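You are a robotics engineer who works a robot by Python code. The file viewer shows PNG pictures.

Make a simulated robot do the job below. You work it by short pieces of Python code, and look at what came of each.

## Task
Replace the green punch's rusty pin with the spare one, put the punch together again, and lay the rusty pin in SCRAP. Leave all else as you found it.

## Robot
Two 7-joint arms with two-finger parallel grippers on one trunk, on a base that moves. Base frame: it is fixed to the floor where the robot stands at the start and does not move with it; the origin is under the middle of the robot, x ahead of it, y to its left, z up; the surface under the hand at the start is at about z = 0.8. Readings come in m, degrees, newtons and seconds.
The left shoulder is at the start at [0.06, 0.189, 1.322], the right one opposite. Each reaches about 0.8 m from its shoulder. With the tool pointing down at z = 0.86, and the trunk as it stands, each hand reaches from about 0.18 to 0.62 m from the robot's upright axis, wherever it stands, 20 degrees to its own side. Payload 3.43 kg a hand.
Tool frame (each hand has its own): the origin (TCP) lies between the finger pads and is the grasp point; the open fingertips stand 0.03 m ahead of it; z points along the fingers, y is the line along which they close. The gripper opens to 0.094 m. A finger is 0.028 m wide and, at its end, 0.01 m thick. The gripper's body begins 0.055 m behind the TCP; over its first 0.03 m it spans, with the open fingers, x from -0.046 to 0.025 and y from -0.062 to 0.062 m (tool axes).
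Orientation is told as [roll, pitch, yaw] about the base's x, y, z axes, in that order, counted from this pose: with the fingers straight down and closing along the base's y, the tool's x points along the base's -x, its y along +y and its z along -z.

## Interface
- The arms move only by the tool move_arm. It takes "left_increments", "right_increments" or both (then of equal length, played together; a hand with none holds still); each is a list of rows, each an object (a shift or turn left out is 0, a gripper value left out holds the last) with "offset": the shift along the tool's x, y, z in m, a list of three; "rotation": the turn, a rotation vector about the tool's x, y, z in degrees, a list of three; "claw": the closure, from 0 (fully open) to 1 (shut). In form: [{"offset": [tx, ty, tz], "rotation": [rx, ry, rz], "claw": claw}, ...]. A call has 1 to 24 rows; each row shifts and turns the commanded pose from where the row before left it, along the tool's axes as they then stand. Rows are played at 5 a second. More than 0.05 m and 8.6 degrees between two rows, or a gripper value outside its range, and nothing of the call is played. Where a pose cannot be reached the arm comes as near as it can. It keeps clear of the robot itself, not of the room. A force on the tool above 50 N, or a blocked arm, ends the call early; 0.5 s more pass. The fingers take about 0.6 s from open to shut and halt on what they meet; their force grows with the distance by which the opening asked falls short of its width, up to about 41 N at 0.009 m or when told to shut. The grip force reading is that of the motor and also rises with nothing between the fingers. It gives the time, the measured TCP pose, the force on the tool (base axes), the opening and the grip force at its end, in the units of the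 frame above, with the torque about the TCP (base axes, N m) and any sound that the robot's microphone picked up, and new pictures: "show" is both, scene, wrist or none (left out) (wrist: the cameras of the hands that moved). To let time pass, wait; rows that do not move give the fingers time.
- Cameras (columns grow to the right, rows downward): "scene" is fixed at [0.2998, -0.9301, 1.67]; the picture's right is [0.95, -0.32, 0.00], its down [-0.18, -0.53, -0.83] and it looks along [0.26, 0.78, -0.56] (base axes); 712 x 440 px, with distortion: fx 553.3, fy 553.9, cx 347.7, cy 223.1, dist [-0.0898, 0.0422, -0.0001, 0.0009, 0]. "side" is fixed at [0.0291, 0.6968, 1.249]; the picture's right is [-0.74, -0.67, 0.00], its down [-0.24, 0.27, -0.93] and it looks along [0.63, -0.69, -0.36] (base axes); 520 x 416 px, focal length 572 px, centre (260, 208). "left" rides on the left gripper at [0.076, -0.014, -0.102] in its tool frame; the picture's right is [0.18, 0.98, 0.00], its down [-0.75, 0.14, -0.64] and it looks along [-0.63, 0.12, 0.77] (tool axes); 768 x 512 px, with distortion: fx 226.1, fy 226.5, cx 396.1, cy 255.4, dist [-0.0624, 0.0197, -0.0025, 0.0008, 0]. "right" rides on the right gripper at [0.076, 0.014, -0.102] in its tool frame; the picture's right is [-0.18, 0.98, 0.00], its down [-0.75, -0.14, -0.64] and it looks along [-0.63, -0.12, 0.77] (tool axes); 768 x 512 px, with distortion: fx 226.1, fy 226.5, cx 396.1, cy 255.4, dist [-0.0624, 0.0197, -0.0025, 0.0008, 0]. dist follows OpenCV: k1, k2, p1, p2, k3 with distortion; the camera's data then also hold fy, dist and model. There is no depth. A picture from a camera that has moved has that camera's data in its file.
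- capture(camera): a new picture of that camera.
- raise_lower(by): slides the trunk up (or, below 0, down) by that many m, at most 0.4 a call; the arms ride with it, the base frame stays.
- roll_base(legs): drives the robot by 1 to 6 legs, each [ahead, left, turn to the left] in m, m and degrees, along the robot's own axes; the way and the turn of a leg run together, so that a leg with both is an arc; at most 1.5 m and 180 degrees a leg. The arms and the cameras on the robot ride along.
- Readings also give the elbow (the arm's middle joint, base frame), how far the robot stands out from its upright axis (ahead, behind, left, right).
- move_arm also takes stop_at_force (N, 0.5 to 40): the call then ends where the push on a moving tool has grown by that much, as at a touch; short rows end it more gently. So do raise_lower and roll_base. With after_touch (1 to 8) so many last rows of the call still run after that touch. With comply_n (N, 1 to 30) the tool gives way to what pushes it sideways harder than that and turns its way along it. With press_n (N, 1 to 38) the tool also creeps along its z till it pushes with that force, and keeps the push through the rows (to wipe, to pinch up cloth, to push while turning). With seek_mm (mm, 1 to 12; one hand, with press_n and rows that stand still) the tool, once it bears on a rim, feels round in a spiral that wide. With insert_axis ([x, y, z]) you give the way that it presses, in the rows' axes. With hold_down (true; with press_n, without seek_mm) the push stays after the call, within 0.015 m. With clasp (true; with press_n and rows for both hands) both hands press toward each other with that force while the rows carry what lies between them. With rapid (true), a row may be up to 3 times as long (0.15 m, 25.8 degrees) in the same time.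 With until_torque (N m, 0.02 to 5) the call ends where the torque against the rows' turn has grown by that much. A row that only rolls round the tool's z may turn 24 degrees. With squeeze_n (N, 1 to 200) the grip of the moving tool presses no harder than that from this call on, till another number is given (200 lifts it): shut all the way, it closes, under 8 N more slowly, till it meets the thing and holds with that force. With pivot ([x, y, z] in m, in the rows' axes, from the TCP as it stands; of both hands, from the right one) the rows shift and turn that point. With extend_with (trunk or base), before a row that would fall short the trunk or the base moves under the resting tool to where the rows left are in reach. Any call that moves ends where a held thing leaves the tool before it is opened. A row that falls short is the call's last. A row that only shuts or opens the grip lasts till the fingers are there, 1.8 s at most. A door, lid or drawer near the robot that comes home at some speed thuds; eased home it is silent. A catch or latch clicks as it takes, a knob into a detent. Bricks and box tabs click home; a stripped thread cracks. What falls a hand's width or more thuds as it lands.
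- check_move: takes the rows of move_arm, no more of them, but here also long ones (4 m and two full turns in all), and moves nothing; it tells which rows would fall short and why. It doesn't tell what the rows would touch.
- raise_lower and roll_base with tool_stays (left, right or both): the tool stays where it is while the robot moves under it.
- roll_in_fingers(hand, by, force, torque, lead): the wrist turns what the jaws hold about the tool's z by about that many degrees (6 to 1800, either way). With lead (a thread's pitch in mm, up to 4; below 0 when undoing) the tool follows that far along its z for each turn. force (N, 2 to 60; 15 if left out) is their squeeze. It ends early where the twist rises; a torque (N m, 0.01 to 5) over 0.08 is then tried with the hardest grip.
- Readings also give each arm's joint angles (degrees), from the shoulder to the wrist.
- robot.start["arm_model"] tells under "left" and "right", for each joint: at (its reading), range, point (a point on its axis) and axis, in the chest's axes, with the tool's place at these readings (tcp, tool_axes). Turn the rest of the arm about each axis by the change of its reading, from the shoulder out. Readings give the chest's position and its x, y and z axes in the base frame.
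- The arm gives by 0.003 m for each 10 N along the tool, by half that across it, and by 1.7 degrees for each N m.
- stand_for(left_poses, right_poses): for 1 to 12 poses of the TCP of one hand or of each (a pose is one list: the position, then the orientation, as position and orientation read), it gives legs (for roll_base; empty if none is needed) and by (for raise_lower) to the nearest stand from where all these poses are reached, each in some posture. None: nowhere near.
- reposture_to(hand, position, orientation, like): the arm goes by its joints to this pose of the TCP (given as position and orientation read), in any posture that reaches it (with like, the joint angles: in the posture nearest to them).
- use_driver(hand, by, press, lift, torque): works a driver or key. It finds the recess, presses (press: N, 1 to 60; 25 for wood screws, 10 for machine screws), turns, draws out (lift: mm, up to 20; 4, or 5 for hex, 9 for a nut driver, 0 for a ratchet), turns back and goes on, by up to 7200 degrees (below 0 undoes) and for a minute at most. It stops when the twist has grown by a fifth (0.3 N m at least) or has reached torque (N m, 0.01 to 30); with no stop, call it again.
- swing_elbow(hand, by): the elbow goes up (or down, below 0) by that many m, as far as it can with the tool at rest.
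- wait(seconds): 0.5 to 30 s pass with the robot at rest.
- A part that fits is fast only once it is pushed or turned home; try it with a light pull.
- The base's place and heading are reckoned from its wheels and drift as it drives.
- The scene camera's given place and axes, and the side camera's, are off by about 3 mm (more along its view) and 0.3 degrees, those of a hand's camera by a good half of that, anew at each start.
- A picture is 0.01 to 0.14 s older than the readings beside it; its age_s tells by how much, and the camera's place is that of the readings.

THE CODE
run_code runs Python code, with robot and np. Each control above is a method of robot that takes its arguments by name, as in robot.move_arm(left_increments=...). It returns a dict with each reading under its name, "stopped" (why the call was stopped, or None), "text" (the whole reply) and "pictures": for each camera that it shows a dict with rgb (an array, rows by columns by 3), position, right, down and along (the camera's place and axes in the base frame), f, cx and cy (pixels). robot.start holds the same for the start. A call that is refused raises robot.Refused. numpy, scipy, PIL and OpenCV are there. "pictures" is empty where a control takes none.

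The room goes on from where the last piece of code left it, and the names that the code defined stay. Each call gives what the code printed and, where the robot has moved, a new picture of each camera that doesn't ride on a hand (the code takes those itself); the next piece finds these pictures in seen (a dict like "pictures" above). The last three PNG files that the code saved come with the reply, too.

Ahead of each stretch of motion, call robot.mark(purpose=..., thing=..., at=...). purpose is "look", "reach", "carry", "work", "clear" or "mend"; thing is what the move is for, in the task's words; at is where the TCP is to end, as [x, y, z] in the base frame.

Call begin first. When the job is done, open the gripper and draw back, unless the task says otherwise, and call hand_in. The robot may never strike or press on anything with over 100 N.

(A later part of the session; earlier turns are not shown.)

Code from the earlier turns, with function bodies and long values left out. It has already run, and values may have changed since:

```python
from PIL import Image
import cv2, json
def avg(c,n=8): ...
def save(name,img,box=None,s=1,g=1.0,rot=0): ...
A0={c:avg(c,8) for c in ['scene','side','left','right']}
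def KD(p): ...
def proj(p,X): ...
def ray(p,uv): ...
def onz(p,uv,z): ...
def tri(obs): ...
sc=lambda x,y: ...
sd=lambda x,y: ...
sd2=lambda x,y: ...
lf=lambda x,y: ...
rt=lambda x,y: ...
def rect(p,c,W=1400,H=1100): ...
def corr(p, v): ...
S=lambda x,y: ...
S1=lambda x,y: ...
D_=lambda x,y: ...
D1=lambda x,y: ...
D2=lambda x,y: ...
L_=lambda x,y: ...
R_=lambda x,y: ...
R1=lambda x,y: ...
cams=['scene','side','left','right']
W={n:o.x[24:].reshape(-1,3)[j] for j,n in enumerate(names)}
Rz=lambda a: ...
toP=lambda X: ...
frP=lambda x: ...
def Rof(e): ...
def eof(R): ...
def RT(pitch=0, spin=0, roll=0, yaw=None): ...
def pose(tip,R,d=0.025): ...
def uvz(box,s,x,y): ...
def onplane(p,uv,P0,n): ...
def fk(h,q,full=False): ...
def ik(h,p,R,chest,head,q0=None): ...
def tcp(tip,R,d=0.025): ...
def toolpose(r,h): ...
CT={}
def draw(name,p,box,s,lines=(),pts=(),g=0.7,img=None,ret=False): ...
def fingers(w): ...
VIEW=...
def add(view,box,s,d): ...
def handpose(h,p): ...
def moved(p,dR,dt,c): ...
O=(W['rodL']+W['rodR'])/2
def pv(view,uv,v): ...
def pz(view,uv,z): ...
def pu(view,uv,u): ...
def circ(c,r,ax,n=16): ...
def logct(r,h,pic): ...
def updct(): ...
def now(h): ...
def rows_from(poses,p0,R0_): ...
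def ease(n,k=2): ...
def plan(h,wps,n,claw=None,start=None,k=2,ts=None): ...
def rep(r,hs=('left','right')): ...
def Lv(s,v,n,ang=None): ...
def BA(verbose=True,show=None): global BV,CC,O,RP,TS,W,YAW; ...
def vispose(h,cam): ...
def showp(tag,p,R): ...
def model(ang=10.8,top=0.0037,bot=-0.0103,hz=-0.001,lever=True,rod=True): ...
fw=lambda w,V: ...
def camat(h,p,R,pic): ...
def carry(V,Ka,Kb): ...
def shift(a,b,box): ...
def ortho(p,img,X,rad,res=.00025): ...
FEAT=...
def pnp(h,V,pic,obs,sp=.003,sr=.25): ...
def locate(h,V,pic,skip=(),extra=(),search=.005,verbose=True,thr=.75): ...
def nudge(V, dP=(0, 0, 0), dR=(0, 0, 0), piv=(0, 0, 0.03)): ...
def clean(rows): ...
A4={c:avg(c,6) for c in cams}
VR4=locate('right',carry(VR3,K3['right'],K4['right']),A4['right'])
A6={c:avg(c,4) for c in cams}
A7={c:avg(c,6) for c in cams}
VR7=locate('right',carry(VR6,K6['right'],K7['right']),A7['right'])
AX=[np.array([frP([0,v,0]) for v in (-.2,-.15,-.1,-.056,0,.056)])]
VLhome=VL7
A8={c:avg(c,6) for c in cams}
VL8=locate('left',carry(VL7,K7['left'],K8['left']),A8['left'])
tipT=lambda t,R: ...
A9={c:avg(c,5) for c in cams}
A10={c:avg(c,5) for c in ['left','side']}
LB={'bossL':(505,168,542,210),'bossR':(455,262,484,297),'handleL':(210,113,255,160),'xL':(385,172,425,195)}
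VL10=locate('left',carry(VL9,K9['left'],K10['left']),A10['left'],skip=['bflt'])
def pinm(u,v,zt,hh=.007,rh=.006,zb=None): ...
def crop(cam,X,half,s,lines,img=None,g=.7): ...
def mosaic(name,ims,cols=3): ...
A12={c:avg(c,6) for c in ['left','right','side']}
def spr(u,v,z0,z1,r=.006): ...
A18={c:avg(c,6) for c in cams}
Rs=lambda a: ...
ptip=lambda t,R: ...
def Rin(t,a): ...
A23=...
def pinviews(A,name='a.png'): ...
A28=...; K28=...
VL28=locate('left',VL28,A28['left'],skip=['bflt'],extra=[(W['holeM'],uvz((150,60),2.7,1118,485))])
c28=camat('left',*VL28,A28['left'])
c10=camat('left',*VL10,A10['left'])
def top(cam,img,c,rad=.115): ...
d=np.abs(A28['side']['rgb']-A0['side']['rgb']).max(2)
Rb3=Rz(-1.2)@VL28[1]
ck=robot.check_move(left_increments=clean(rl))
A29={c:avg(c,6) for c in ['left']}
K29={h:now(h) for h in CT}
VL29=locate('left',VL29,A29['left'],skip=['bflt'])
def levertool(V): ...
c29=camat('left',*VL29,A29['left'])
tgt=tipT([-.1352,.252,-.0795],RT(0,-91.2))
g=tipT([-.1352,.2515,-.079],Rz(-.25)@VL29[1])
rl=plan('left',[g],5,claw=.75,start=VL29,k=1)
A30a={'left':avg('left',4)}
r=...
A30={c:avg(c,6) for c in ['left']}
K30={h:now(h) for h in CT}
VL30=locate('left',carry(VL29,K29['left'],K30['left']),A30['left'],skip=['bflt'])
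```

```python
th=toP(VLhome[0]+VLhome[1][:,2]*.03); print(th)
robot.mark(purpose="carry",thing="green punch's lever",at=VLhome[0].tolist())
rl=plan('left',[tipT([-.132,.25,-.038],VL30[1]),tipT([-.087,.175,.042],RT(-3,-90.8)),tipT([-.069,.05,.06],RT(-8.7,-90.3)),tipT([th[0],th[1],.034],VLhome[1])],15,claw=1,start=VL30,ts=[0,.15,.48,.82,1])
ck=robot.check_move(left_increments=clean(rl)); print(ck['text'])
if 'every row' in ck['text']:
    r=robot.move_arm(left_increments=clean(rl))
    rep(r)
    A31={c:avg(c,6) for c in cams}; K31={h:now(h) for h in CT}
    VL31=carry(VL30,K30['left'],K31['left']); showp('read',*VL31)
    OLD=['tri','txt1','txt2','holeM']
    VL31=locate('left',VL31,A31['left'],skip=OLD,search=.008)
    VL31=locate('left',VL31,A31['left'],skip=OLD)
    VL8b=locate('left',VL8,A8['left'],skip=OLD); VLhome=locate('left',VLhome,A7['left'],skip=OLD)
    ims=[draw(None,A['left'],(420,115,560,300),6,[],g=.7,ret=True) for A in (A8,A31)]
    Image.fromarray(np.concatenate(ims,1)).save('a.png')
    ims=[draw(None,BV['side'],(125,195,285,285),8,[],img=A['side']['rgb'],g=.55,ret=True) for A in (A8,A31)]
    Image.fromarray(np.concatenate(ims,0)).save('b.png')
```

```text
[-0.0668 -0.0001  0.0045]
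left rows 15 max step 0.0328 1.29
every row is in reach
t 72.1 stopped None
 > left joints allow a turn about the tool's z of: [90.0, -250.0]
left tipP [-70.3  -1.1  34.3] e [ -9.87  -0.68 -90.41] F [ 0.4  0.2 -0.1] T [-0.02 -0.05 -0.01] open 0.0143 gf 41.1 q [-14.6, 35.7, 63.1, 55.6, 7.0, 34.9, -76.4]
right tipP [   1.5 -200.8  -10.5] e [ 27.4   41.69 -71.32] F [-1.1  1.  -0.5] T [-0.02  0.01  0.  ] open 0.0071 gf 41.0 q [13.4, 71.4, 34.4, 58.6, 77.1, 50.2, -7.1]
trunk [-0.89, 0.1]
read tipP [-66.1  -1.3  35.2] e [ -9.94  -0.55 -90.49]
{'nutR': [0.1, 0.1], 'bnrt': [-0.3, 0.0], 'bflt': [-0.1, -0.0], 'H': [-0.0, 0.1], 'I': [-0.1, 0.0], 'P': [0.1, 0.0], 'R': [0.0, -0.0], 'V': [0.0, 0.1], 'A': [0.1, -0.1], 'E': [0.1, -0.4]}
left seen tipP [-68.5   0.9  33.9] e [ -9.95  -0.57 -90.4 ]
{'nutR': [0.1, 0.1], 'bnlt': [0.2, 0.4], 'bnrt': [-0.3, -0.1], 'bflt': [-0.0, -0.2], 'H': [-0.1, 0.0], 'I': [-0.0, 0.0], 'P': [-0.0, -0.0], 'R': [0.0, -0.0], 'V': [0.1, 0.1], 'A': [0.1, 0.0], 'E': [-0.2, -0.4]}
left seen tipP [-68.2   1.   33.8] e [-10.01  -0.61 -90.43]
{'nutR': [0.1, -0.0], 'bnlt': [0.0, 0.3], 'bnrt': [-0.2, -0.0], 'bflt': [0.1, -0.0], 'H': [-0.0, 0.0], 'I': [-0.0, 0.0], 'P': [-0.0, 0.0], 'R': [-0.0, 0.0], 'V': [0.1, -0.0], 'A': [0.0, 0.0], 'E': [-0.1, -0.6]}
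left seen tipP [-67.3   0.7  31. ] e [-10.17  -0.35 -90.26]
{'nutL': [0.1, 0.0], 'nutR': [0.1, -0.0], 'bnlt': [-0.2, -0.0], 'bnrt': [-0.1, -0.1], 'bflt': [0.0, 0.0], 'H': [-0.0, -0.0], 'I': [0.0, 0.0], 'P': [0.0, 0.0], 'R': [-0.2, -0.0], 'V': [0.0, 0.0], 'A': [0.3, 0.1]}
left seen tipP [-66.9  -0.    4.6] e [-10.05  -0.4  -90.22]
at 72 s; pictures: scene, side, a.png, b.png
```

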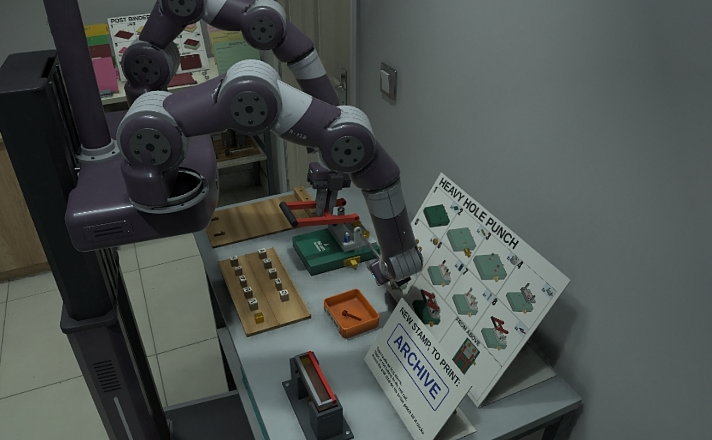

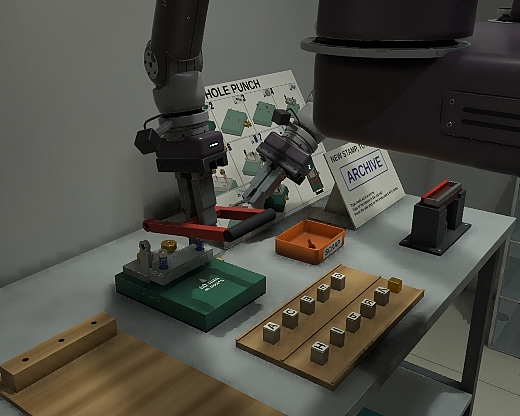

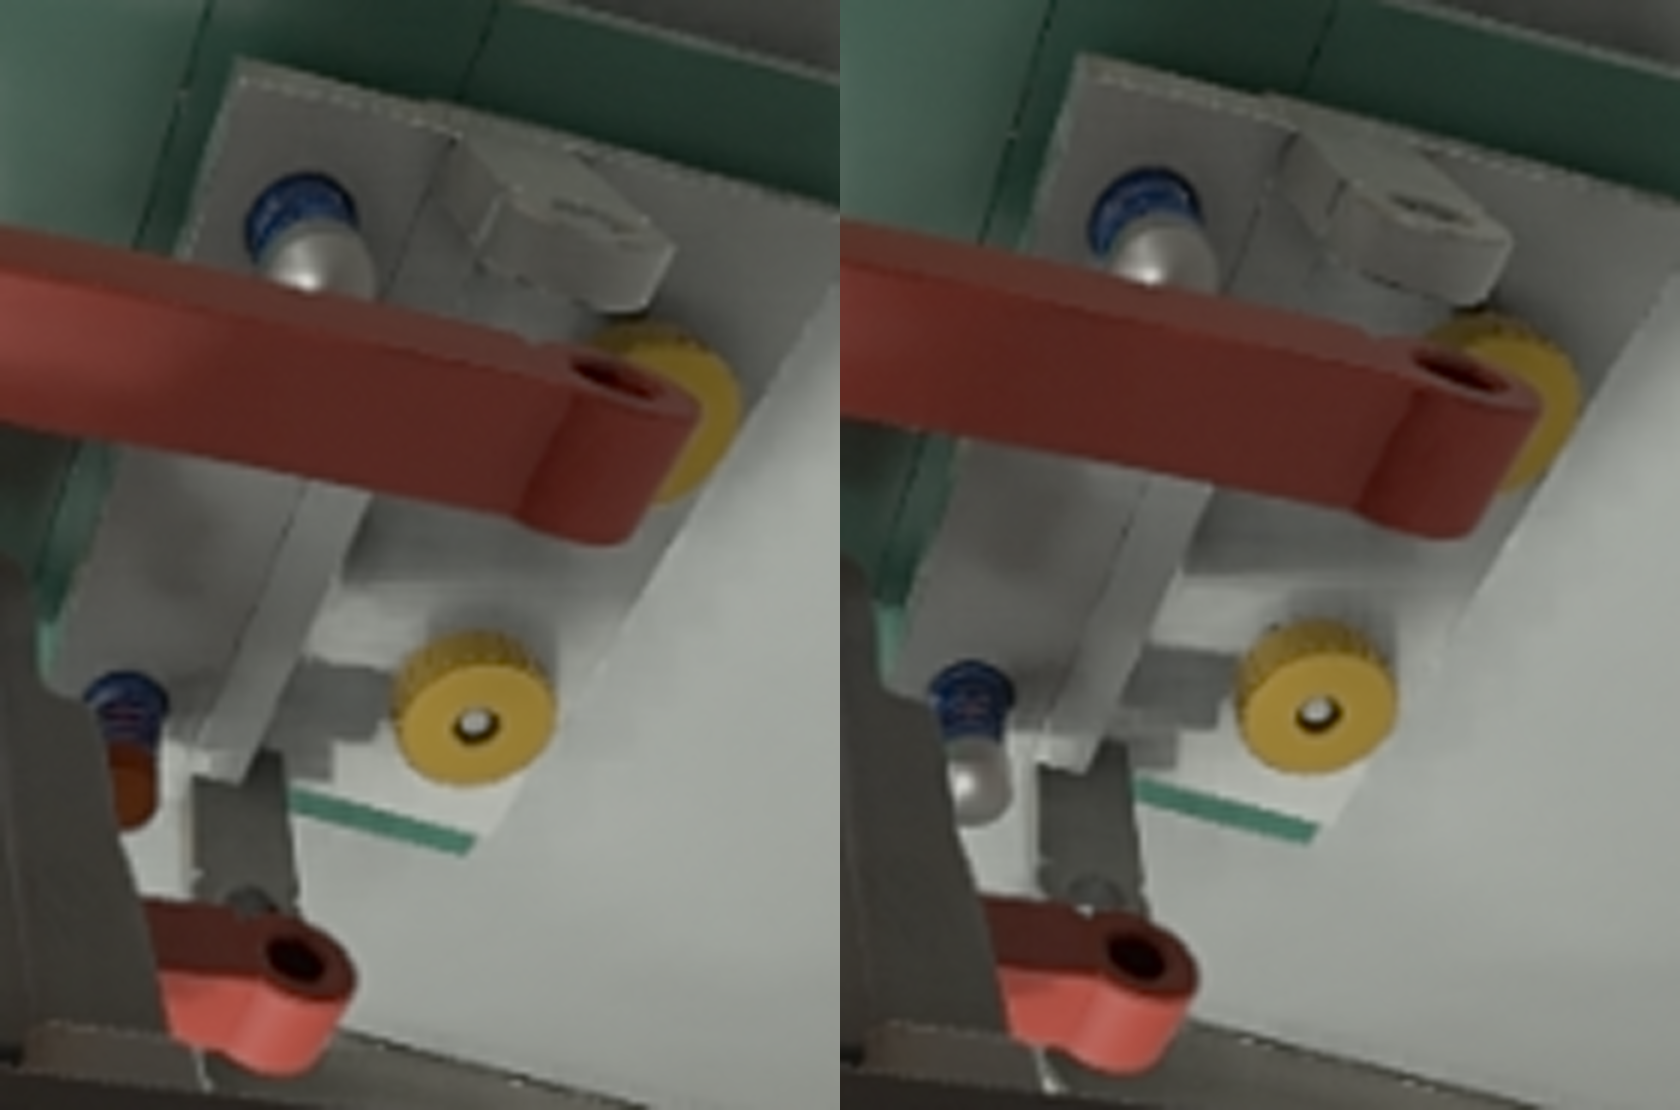

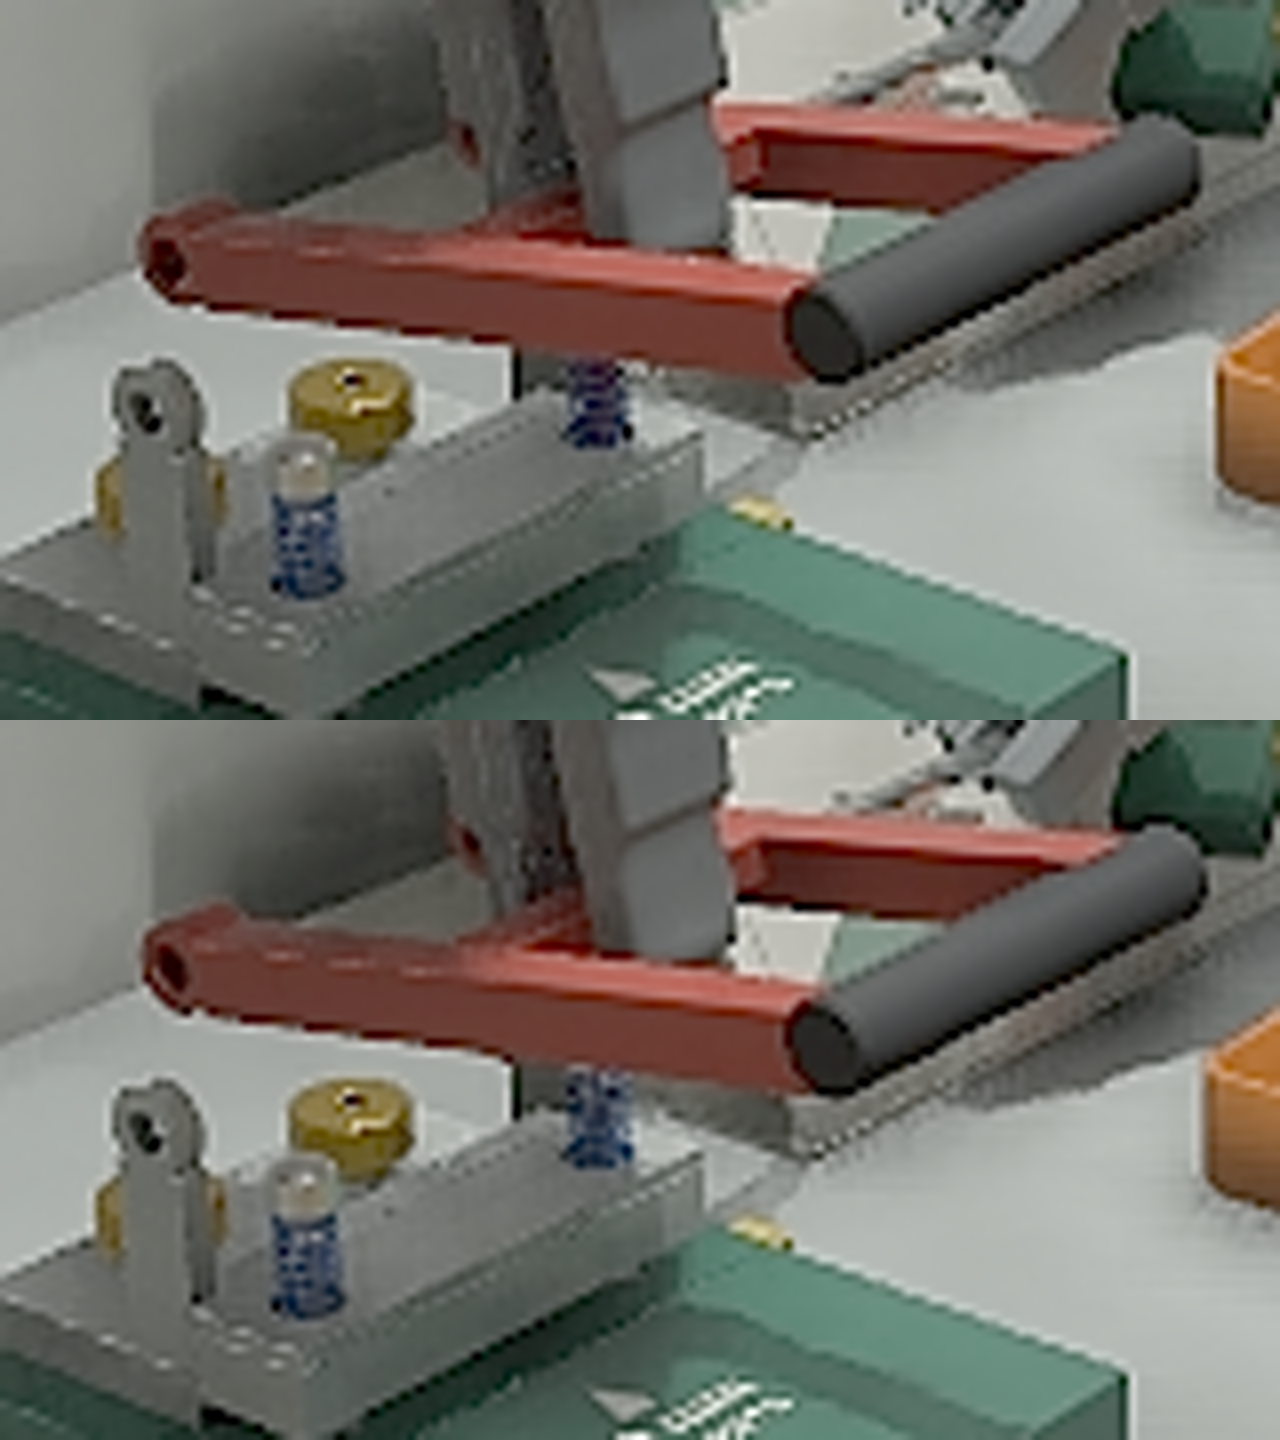

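```python
th=toP(VLhome[0]+VLhome[1][:,2]*.03)
ps=[(*tipT([th[0],th[1]+.0002,z],VLhome[1]),1) for z in [.031,.027,.0225,.018,.0135,.0095,.007,.0055,.0043]]
r=robot.move_arm(left_increments=clean(rows_from(ps,*VL31)),stop_at_force=5)
rep(r)
A32={c:avg(c,6) for c in cams}; K32={h:now(h) for h in CT}
VL32=locate('left',carry(VL31,K31['left'],K32['left']),A32['left'],skip=OLD)
def cmp(A,B=A7):
    ims=[draw(None,X['left'],(420,140,560,300),6,[],g=.65,ret=True) for X in (B,A)]
    Image.fromarray(np.concatenate(ims,1)).save('a.png')
    ims=[draw(None,X['right'],(310,0,400,60),9,[],g=.65,ret=True) for X in (B,A)]
    Image.fromarray(np.concatenate(ims,1)).save('b.png')
    ims=[draw(None,BV['side'],(130,225,180,275),14,[],img=X['side']['rgb'],g=.55,ret=True) for X in (B,A)]
    Image.fromarray(np.concatenate(ims,1)).save('c.png')
cmp(A32)
```

```text
t 74.4 stopped None
 > left joints allow a turn about the tool's z of: [90.0, -250.0]
left tipP [-70.6  -1.9   5.4] e [ -9.83  -0.33 -89.77] F [-0.8 -0.1  2.6] T [ 0.   -0.17  0.  ] open 0.0143 gf 40.8 q [-14.8, 42.3, 61.9, 51.9, 7.0, 33.2, -75.7]
right tipP [   1.3 -200.7  -10.5] e [ 27.41  41.69 -71.31] F [0.2 0.6 0.7] T [-0.06  0.04  0.03] open 0.0071 gf 40.9 q [13.4, 71.5, 34.4, 58.6, 77.1, 50.2, -7.1]
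trunk [-0.89, 0.1]
{'nutL': [-0.0, -0.1], 'nutR': [0.2, 0.1], 'bnlt': [0.1, 1.7], 'bnrt': [-0.3, -0.0], 'bflt': [-0.1, -0.0], 'H': [-0.0, 0.1], 'I': [-0.0, -0.1], 'P': [0.1, 0.1], 'R': [-0.0, -0.1], 'V': [0.1, -0.0], 'A': [-0.1, -0.1]}
left seen tipP [-67.3  -0.6   4.4] e [ -9.95  -0.31 -89.87]
at 74 s; pictures: scene, side, a.png, b.png, c.png
```

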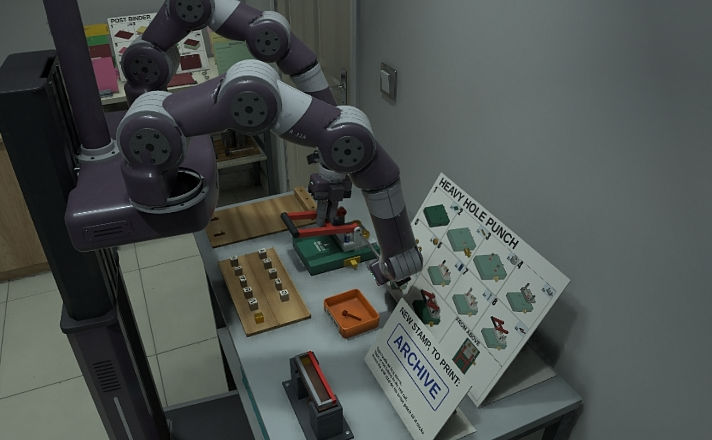

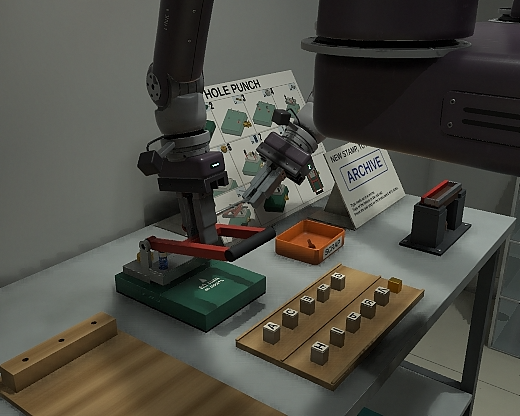

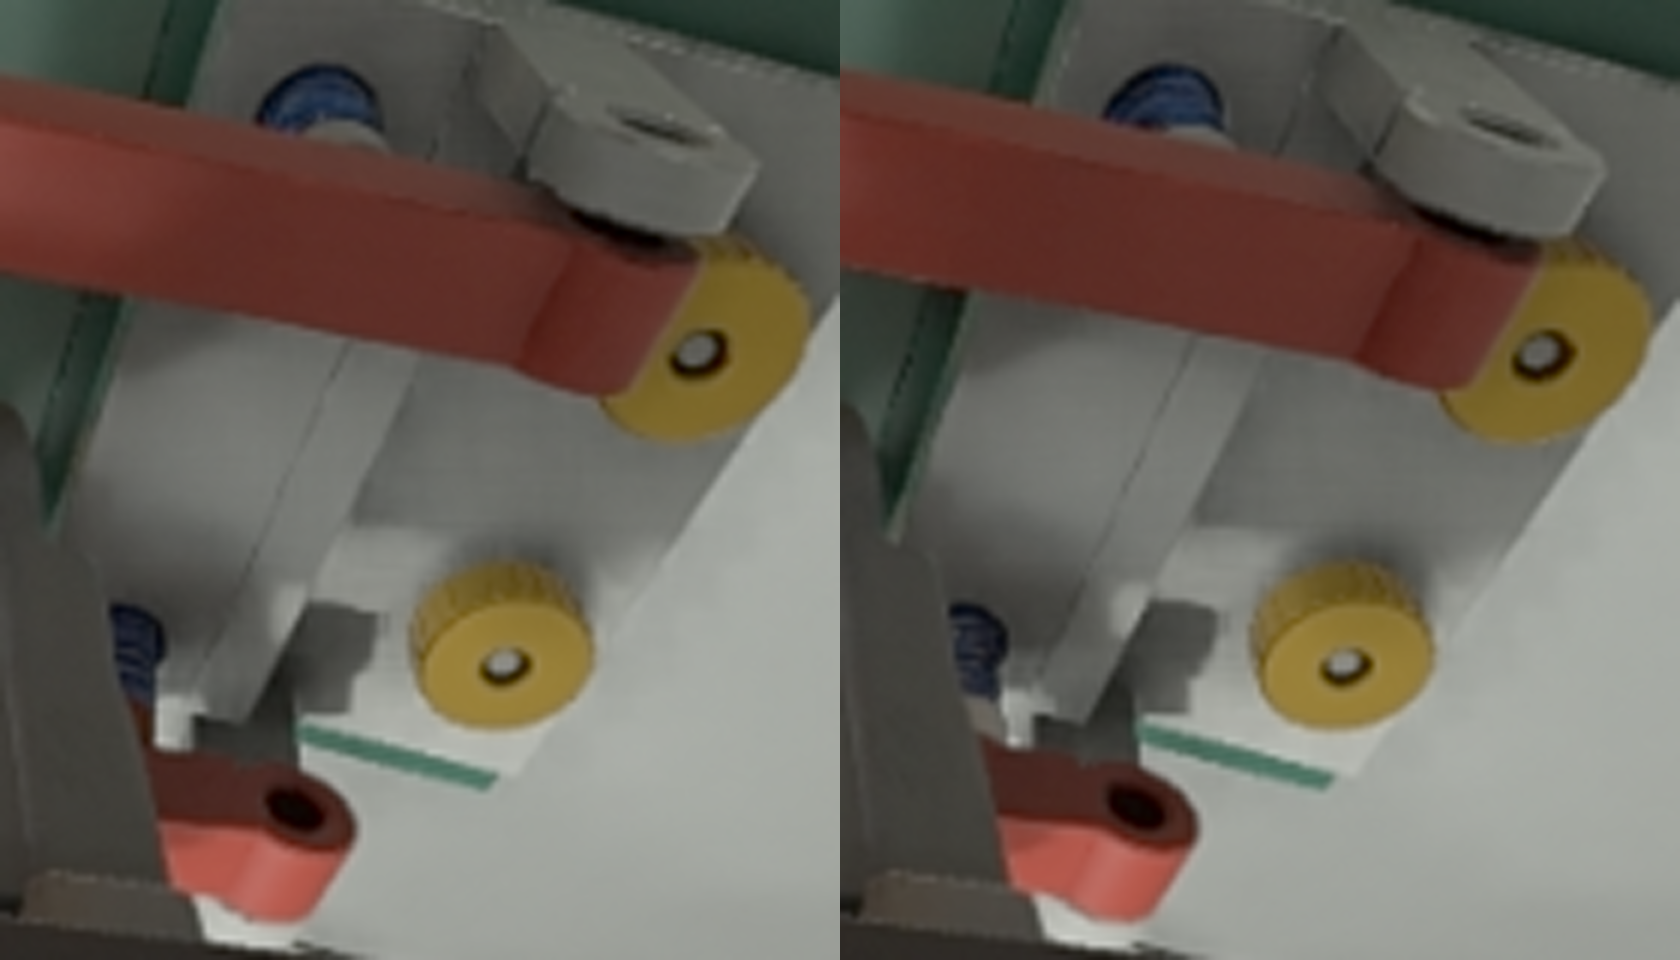

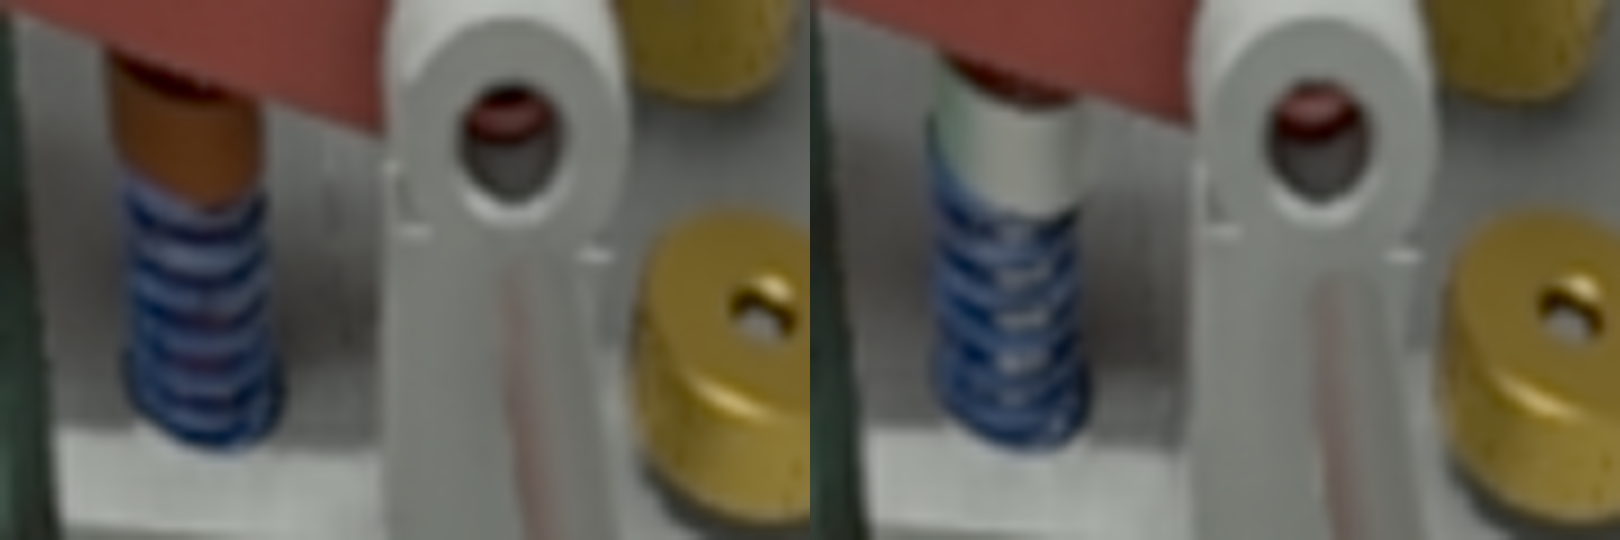

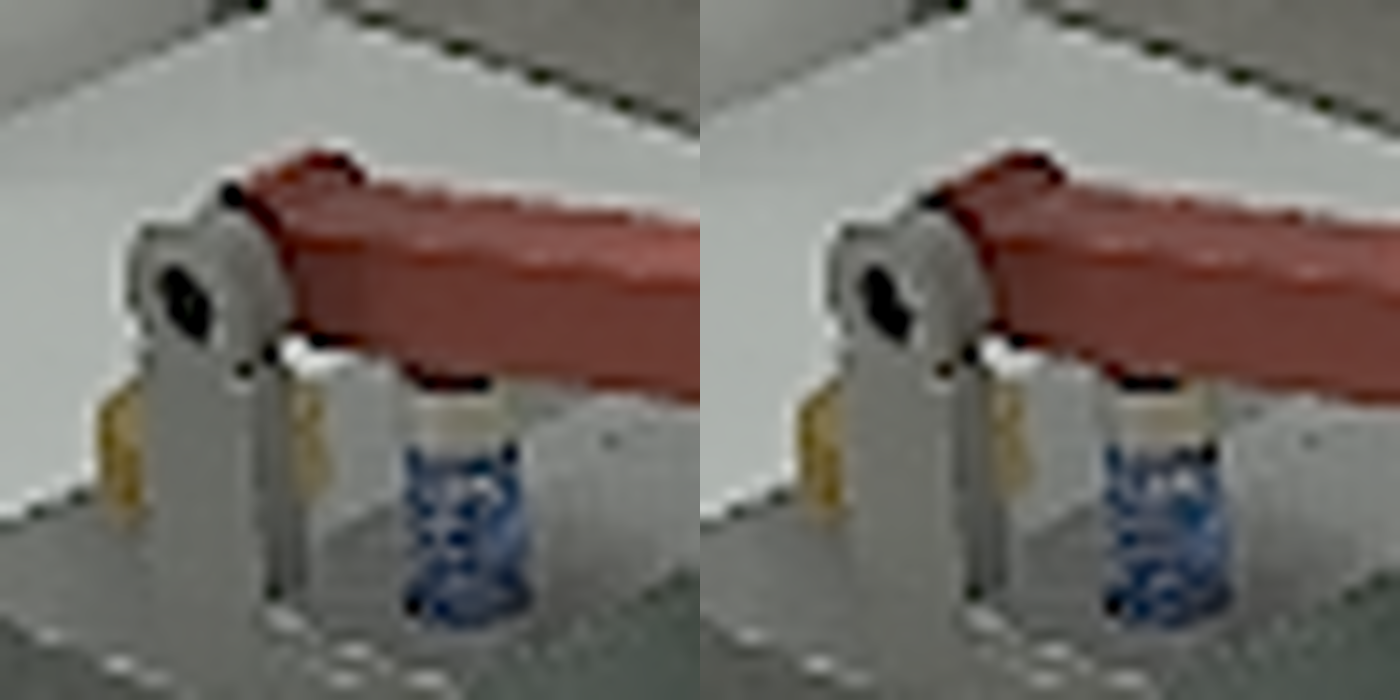

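```python
def enh(img,box,s,lo=None,hi=None):
    a=img[box[1]:box[3],box[0]:box[2]].astype(float); m=np.median(a); a=(a/m-.7)/.6*255
    return np.clip(cv2.resize(a,None,fx=s,fy=s,interpolation=cv2.INTER_CUBIC),0,255).astype(np.uint8)
Image.fromarray(np.concatenate([enh(A['right']['rgb'],(356,4,384,50),10) for A in (A6,A7,A12,A18,A28,A32)],1)).save('a.png')
ims=[draw(None,BV['side'],(183,190,253,235),11,AX,img=A['side']['rgb'],g=.55,ret=True) for A in (A9,A18,A23,A28)]
mosaic('b.png',ims,2)
for k,A in dict(A9=A9,A18=A18,A28=A28,A32=A32).items(): print(k,'drawer',shift(A7['right']['rgb'],A['right']['rgb'],(310,98,365,140)),'rod end',shift(A7['right']['rgb'],A['right']['rgb'],(385,195,402,228)))
Image.fromarray(np.concatenate([draw(None,A['right'],(375,180,415,235),10,[],g=.8,ret=True) for A in (A4,A6,A7,A32)],1)).save('c.png')
```

```text
A9 drawer (array([-0.34,  0.56], dtype=float32), 0.991) rod end (array([-0.01,  0.01], dtype=float32), 1.0)
A18 drawer (array([-0.33, -0.02], dtype=float32), 0.935) rod end (array([0.01, 0.01], dtype=float32), 1.0)
A28 drawer (array([-0.32,  0.57], dtype=float32), 0.99) rod end (array([0.02, 0.02], dtype=float32), 1.0)
A32 drawer (array([-0.22, -0.01], dtype=float32), 0.999) rod end (array([0.03, 0.04], dtype=float32), 1.0)
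at 74 s; pictures: a.png, b.png, c.png
```

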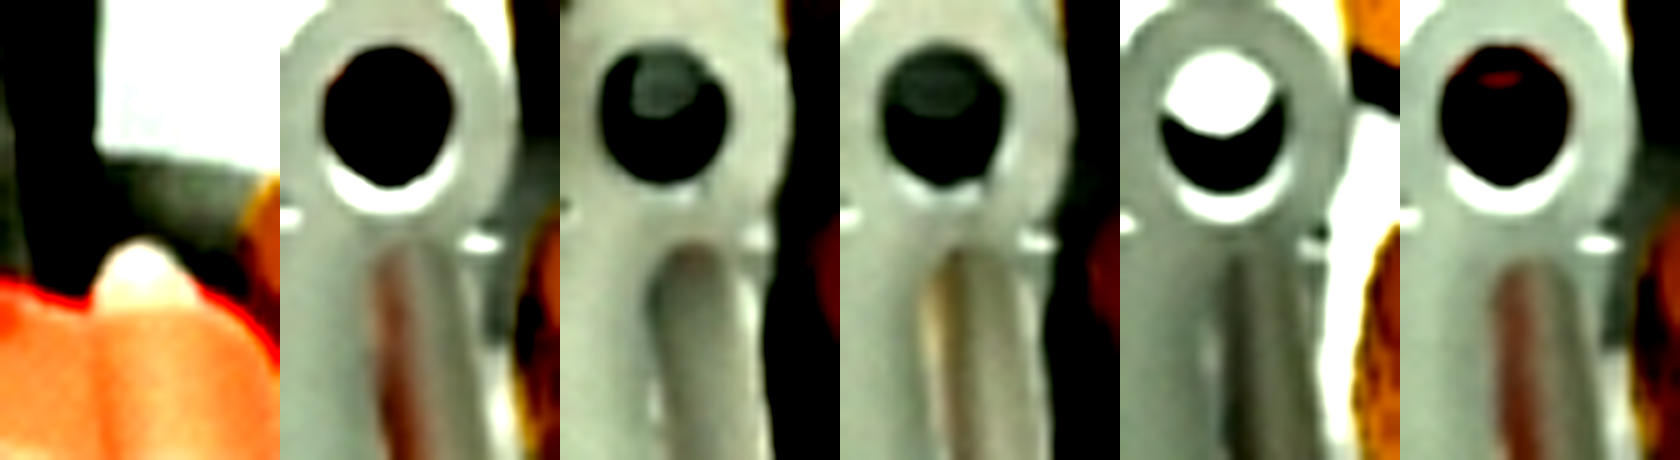

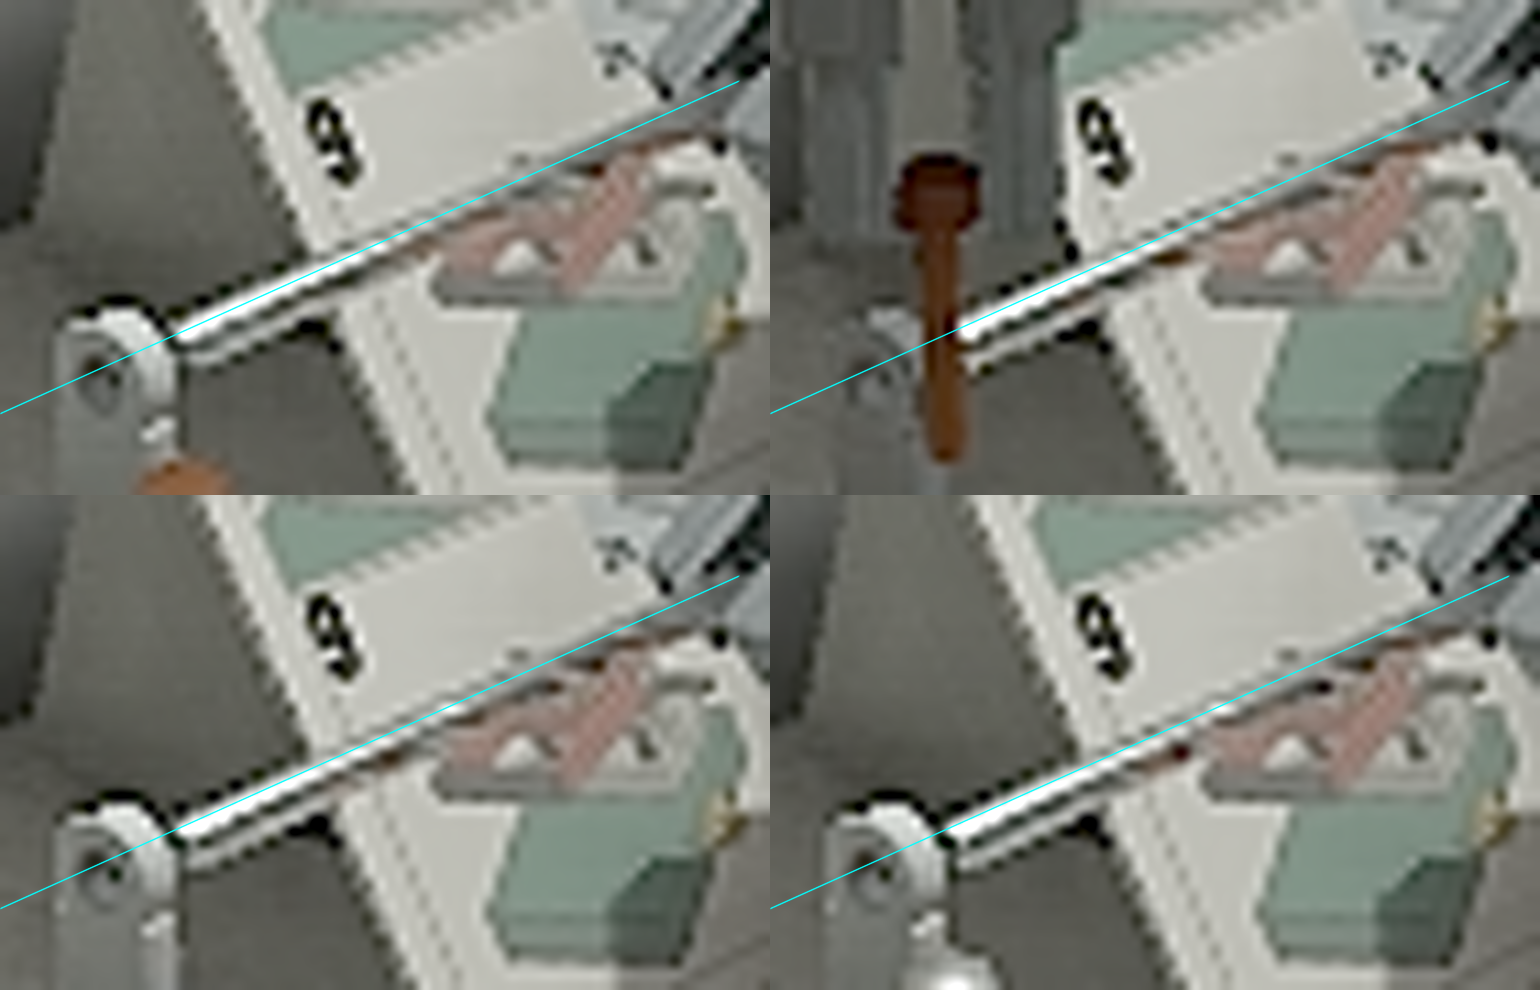

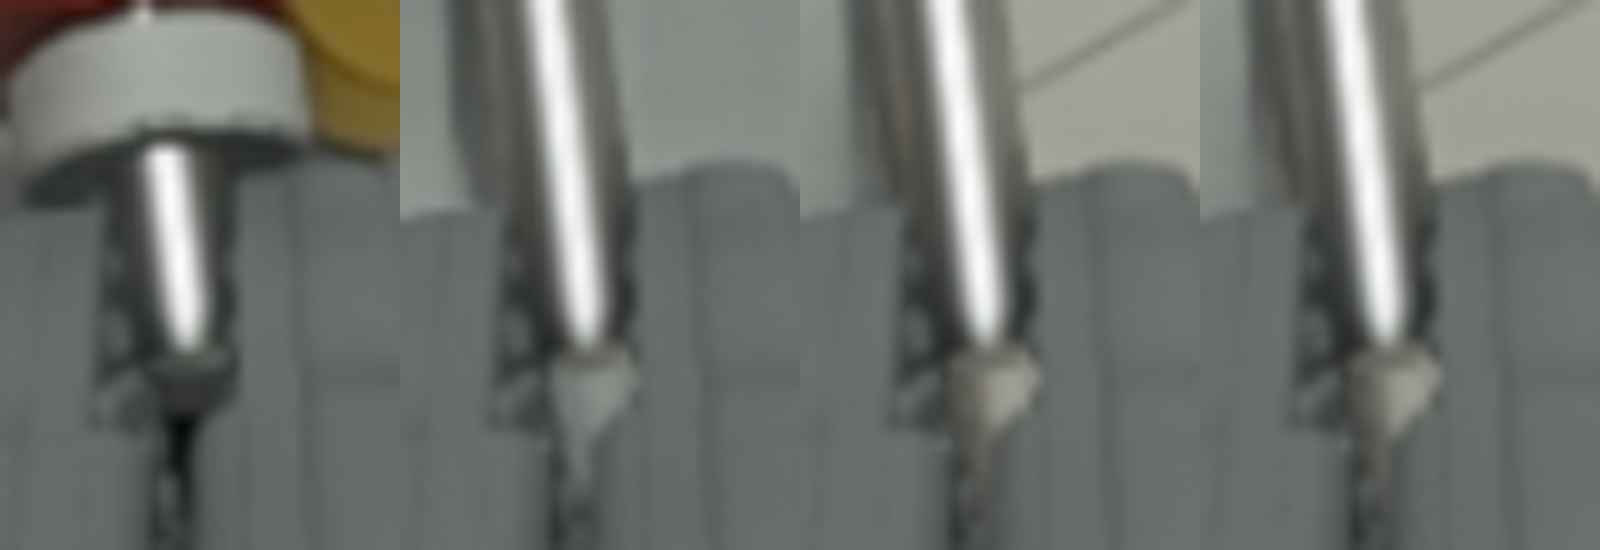

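```python
VR32=VR7
robot.mark(purpose="work",thing="green punch's hinge rod",at=VR4[0].tolist())
CORN=(.014,0,.03)
dR=np.array([.94,0,.342])*.4
ps=[(*nudge(VR32,(-.2,d,.3),dR,CORN),1) for d in [3,7,10,13,16,19,22,26,31,36,41,46]]
r=robot.move_arm(right_increments=clean(rows_from(ps,*VR32)),stop_at_force=8)
rep(r)
A33={c:avg(c,5) for c in cams}; K33={h:now(h) for h in CT}
VR33=carry(VR32,K32['right'],K33['right']); showp('read',*VR33)
VR33=locate('right',VR33,A33['right'],skip=OLD); print('right corner',toP(VR33[0]+VR33[1]@CORN)*1e3)
VL33=locate('left',carry(VL32,K32['left'],K33['left']),A33['left'],skip=OLD)
def cmp2(A,B):
    ims=[draw(None,X['left'],(420,130,570,300),5.5,[],g=.65,ret=True) for X in (B,A)]
    Image.fromarray(np.concatenate(ims,1)).save('a.png')
    ims=[draw(None,X['right'],(310,0,430,230),5.5,[],g=.65,ret=True) for X in (B,A)]
    Image.fromarray(np.concatenate(ims,1)).save('b.png')
cmp2(A33,A6)
```

```text
t 77.0 stopped stopped in row 10 (right hand): the force on the tool changed by as much as was asked; the commanded pose now lies on the row's line, as far along as the tool got
 > right joints allow a turn about the tool's z of: [180.0, -190.0]
 > stopped in row 10 (right hand): the force on the tool changed by as much as was asked; the commanded pose now lies on the row's line, as far along as the tool got
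left tipP [-70.2  -0.1   4.4] e [-10.18  -0.14 -89.45] F [ 0.4 -2.2 -0.2] T [-0.05  0.1  -0.12] open 0.0143 gf 41.0 q [-14.8, 42.5, 61.6, 51.7, 6.8, 33.8, -75.2]
right tipP [   2.8 -176.8   -8.9] e [ 27.64  41.86 -71.19] F [0.8 2.3 0.6] T [ 0.04 -0.01 -0.07] open 0.0067 gf 41.2 q [10.0, 70.1, 36.2, 59.4, 81.4, 49.2, -8.4]
trunk [-0.886, 0.104]
read tipP [   4.3 -177.8   -7.1] e [ 27.68  41.81 -70.91]
{'nutL': [-0.1, 0.0], 'nutR': [-0.1, -0.2], 'hnr': [0.1, 1.2], 'C': [0.2, -0.1], 'E': [-0.1, -0.2], 'G': [-0.0, 0.2]}
right seen tipP [   3.4 -177.1   -8. ] e [ 27.49  41.79 -71.15]
right corner [   0.0249 -167.2007    1.2908]
{'nutL': [0.2, -0.0], 'nutR': [0.1, 0.1], 'bnlt': [-0.0, 1.6], 'bnrt': [-0.2, 0.0], 'bflt': [-0.2, -0.1], 'H': [-0.0, 0.0], 'I': [-0.0, -0.1], 'P': [-0.1, -0.1], 'R': [0.1, -0.1], 'V': [0.1, -0.1], 'A': [-0.1, 0.0]}
left seen tipP [-67.2   0.    4.7] e [-10.32  -0.12 -89.54]
at 77 s; pictures: scene, side, a.png, b.png
```

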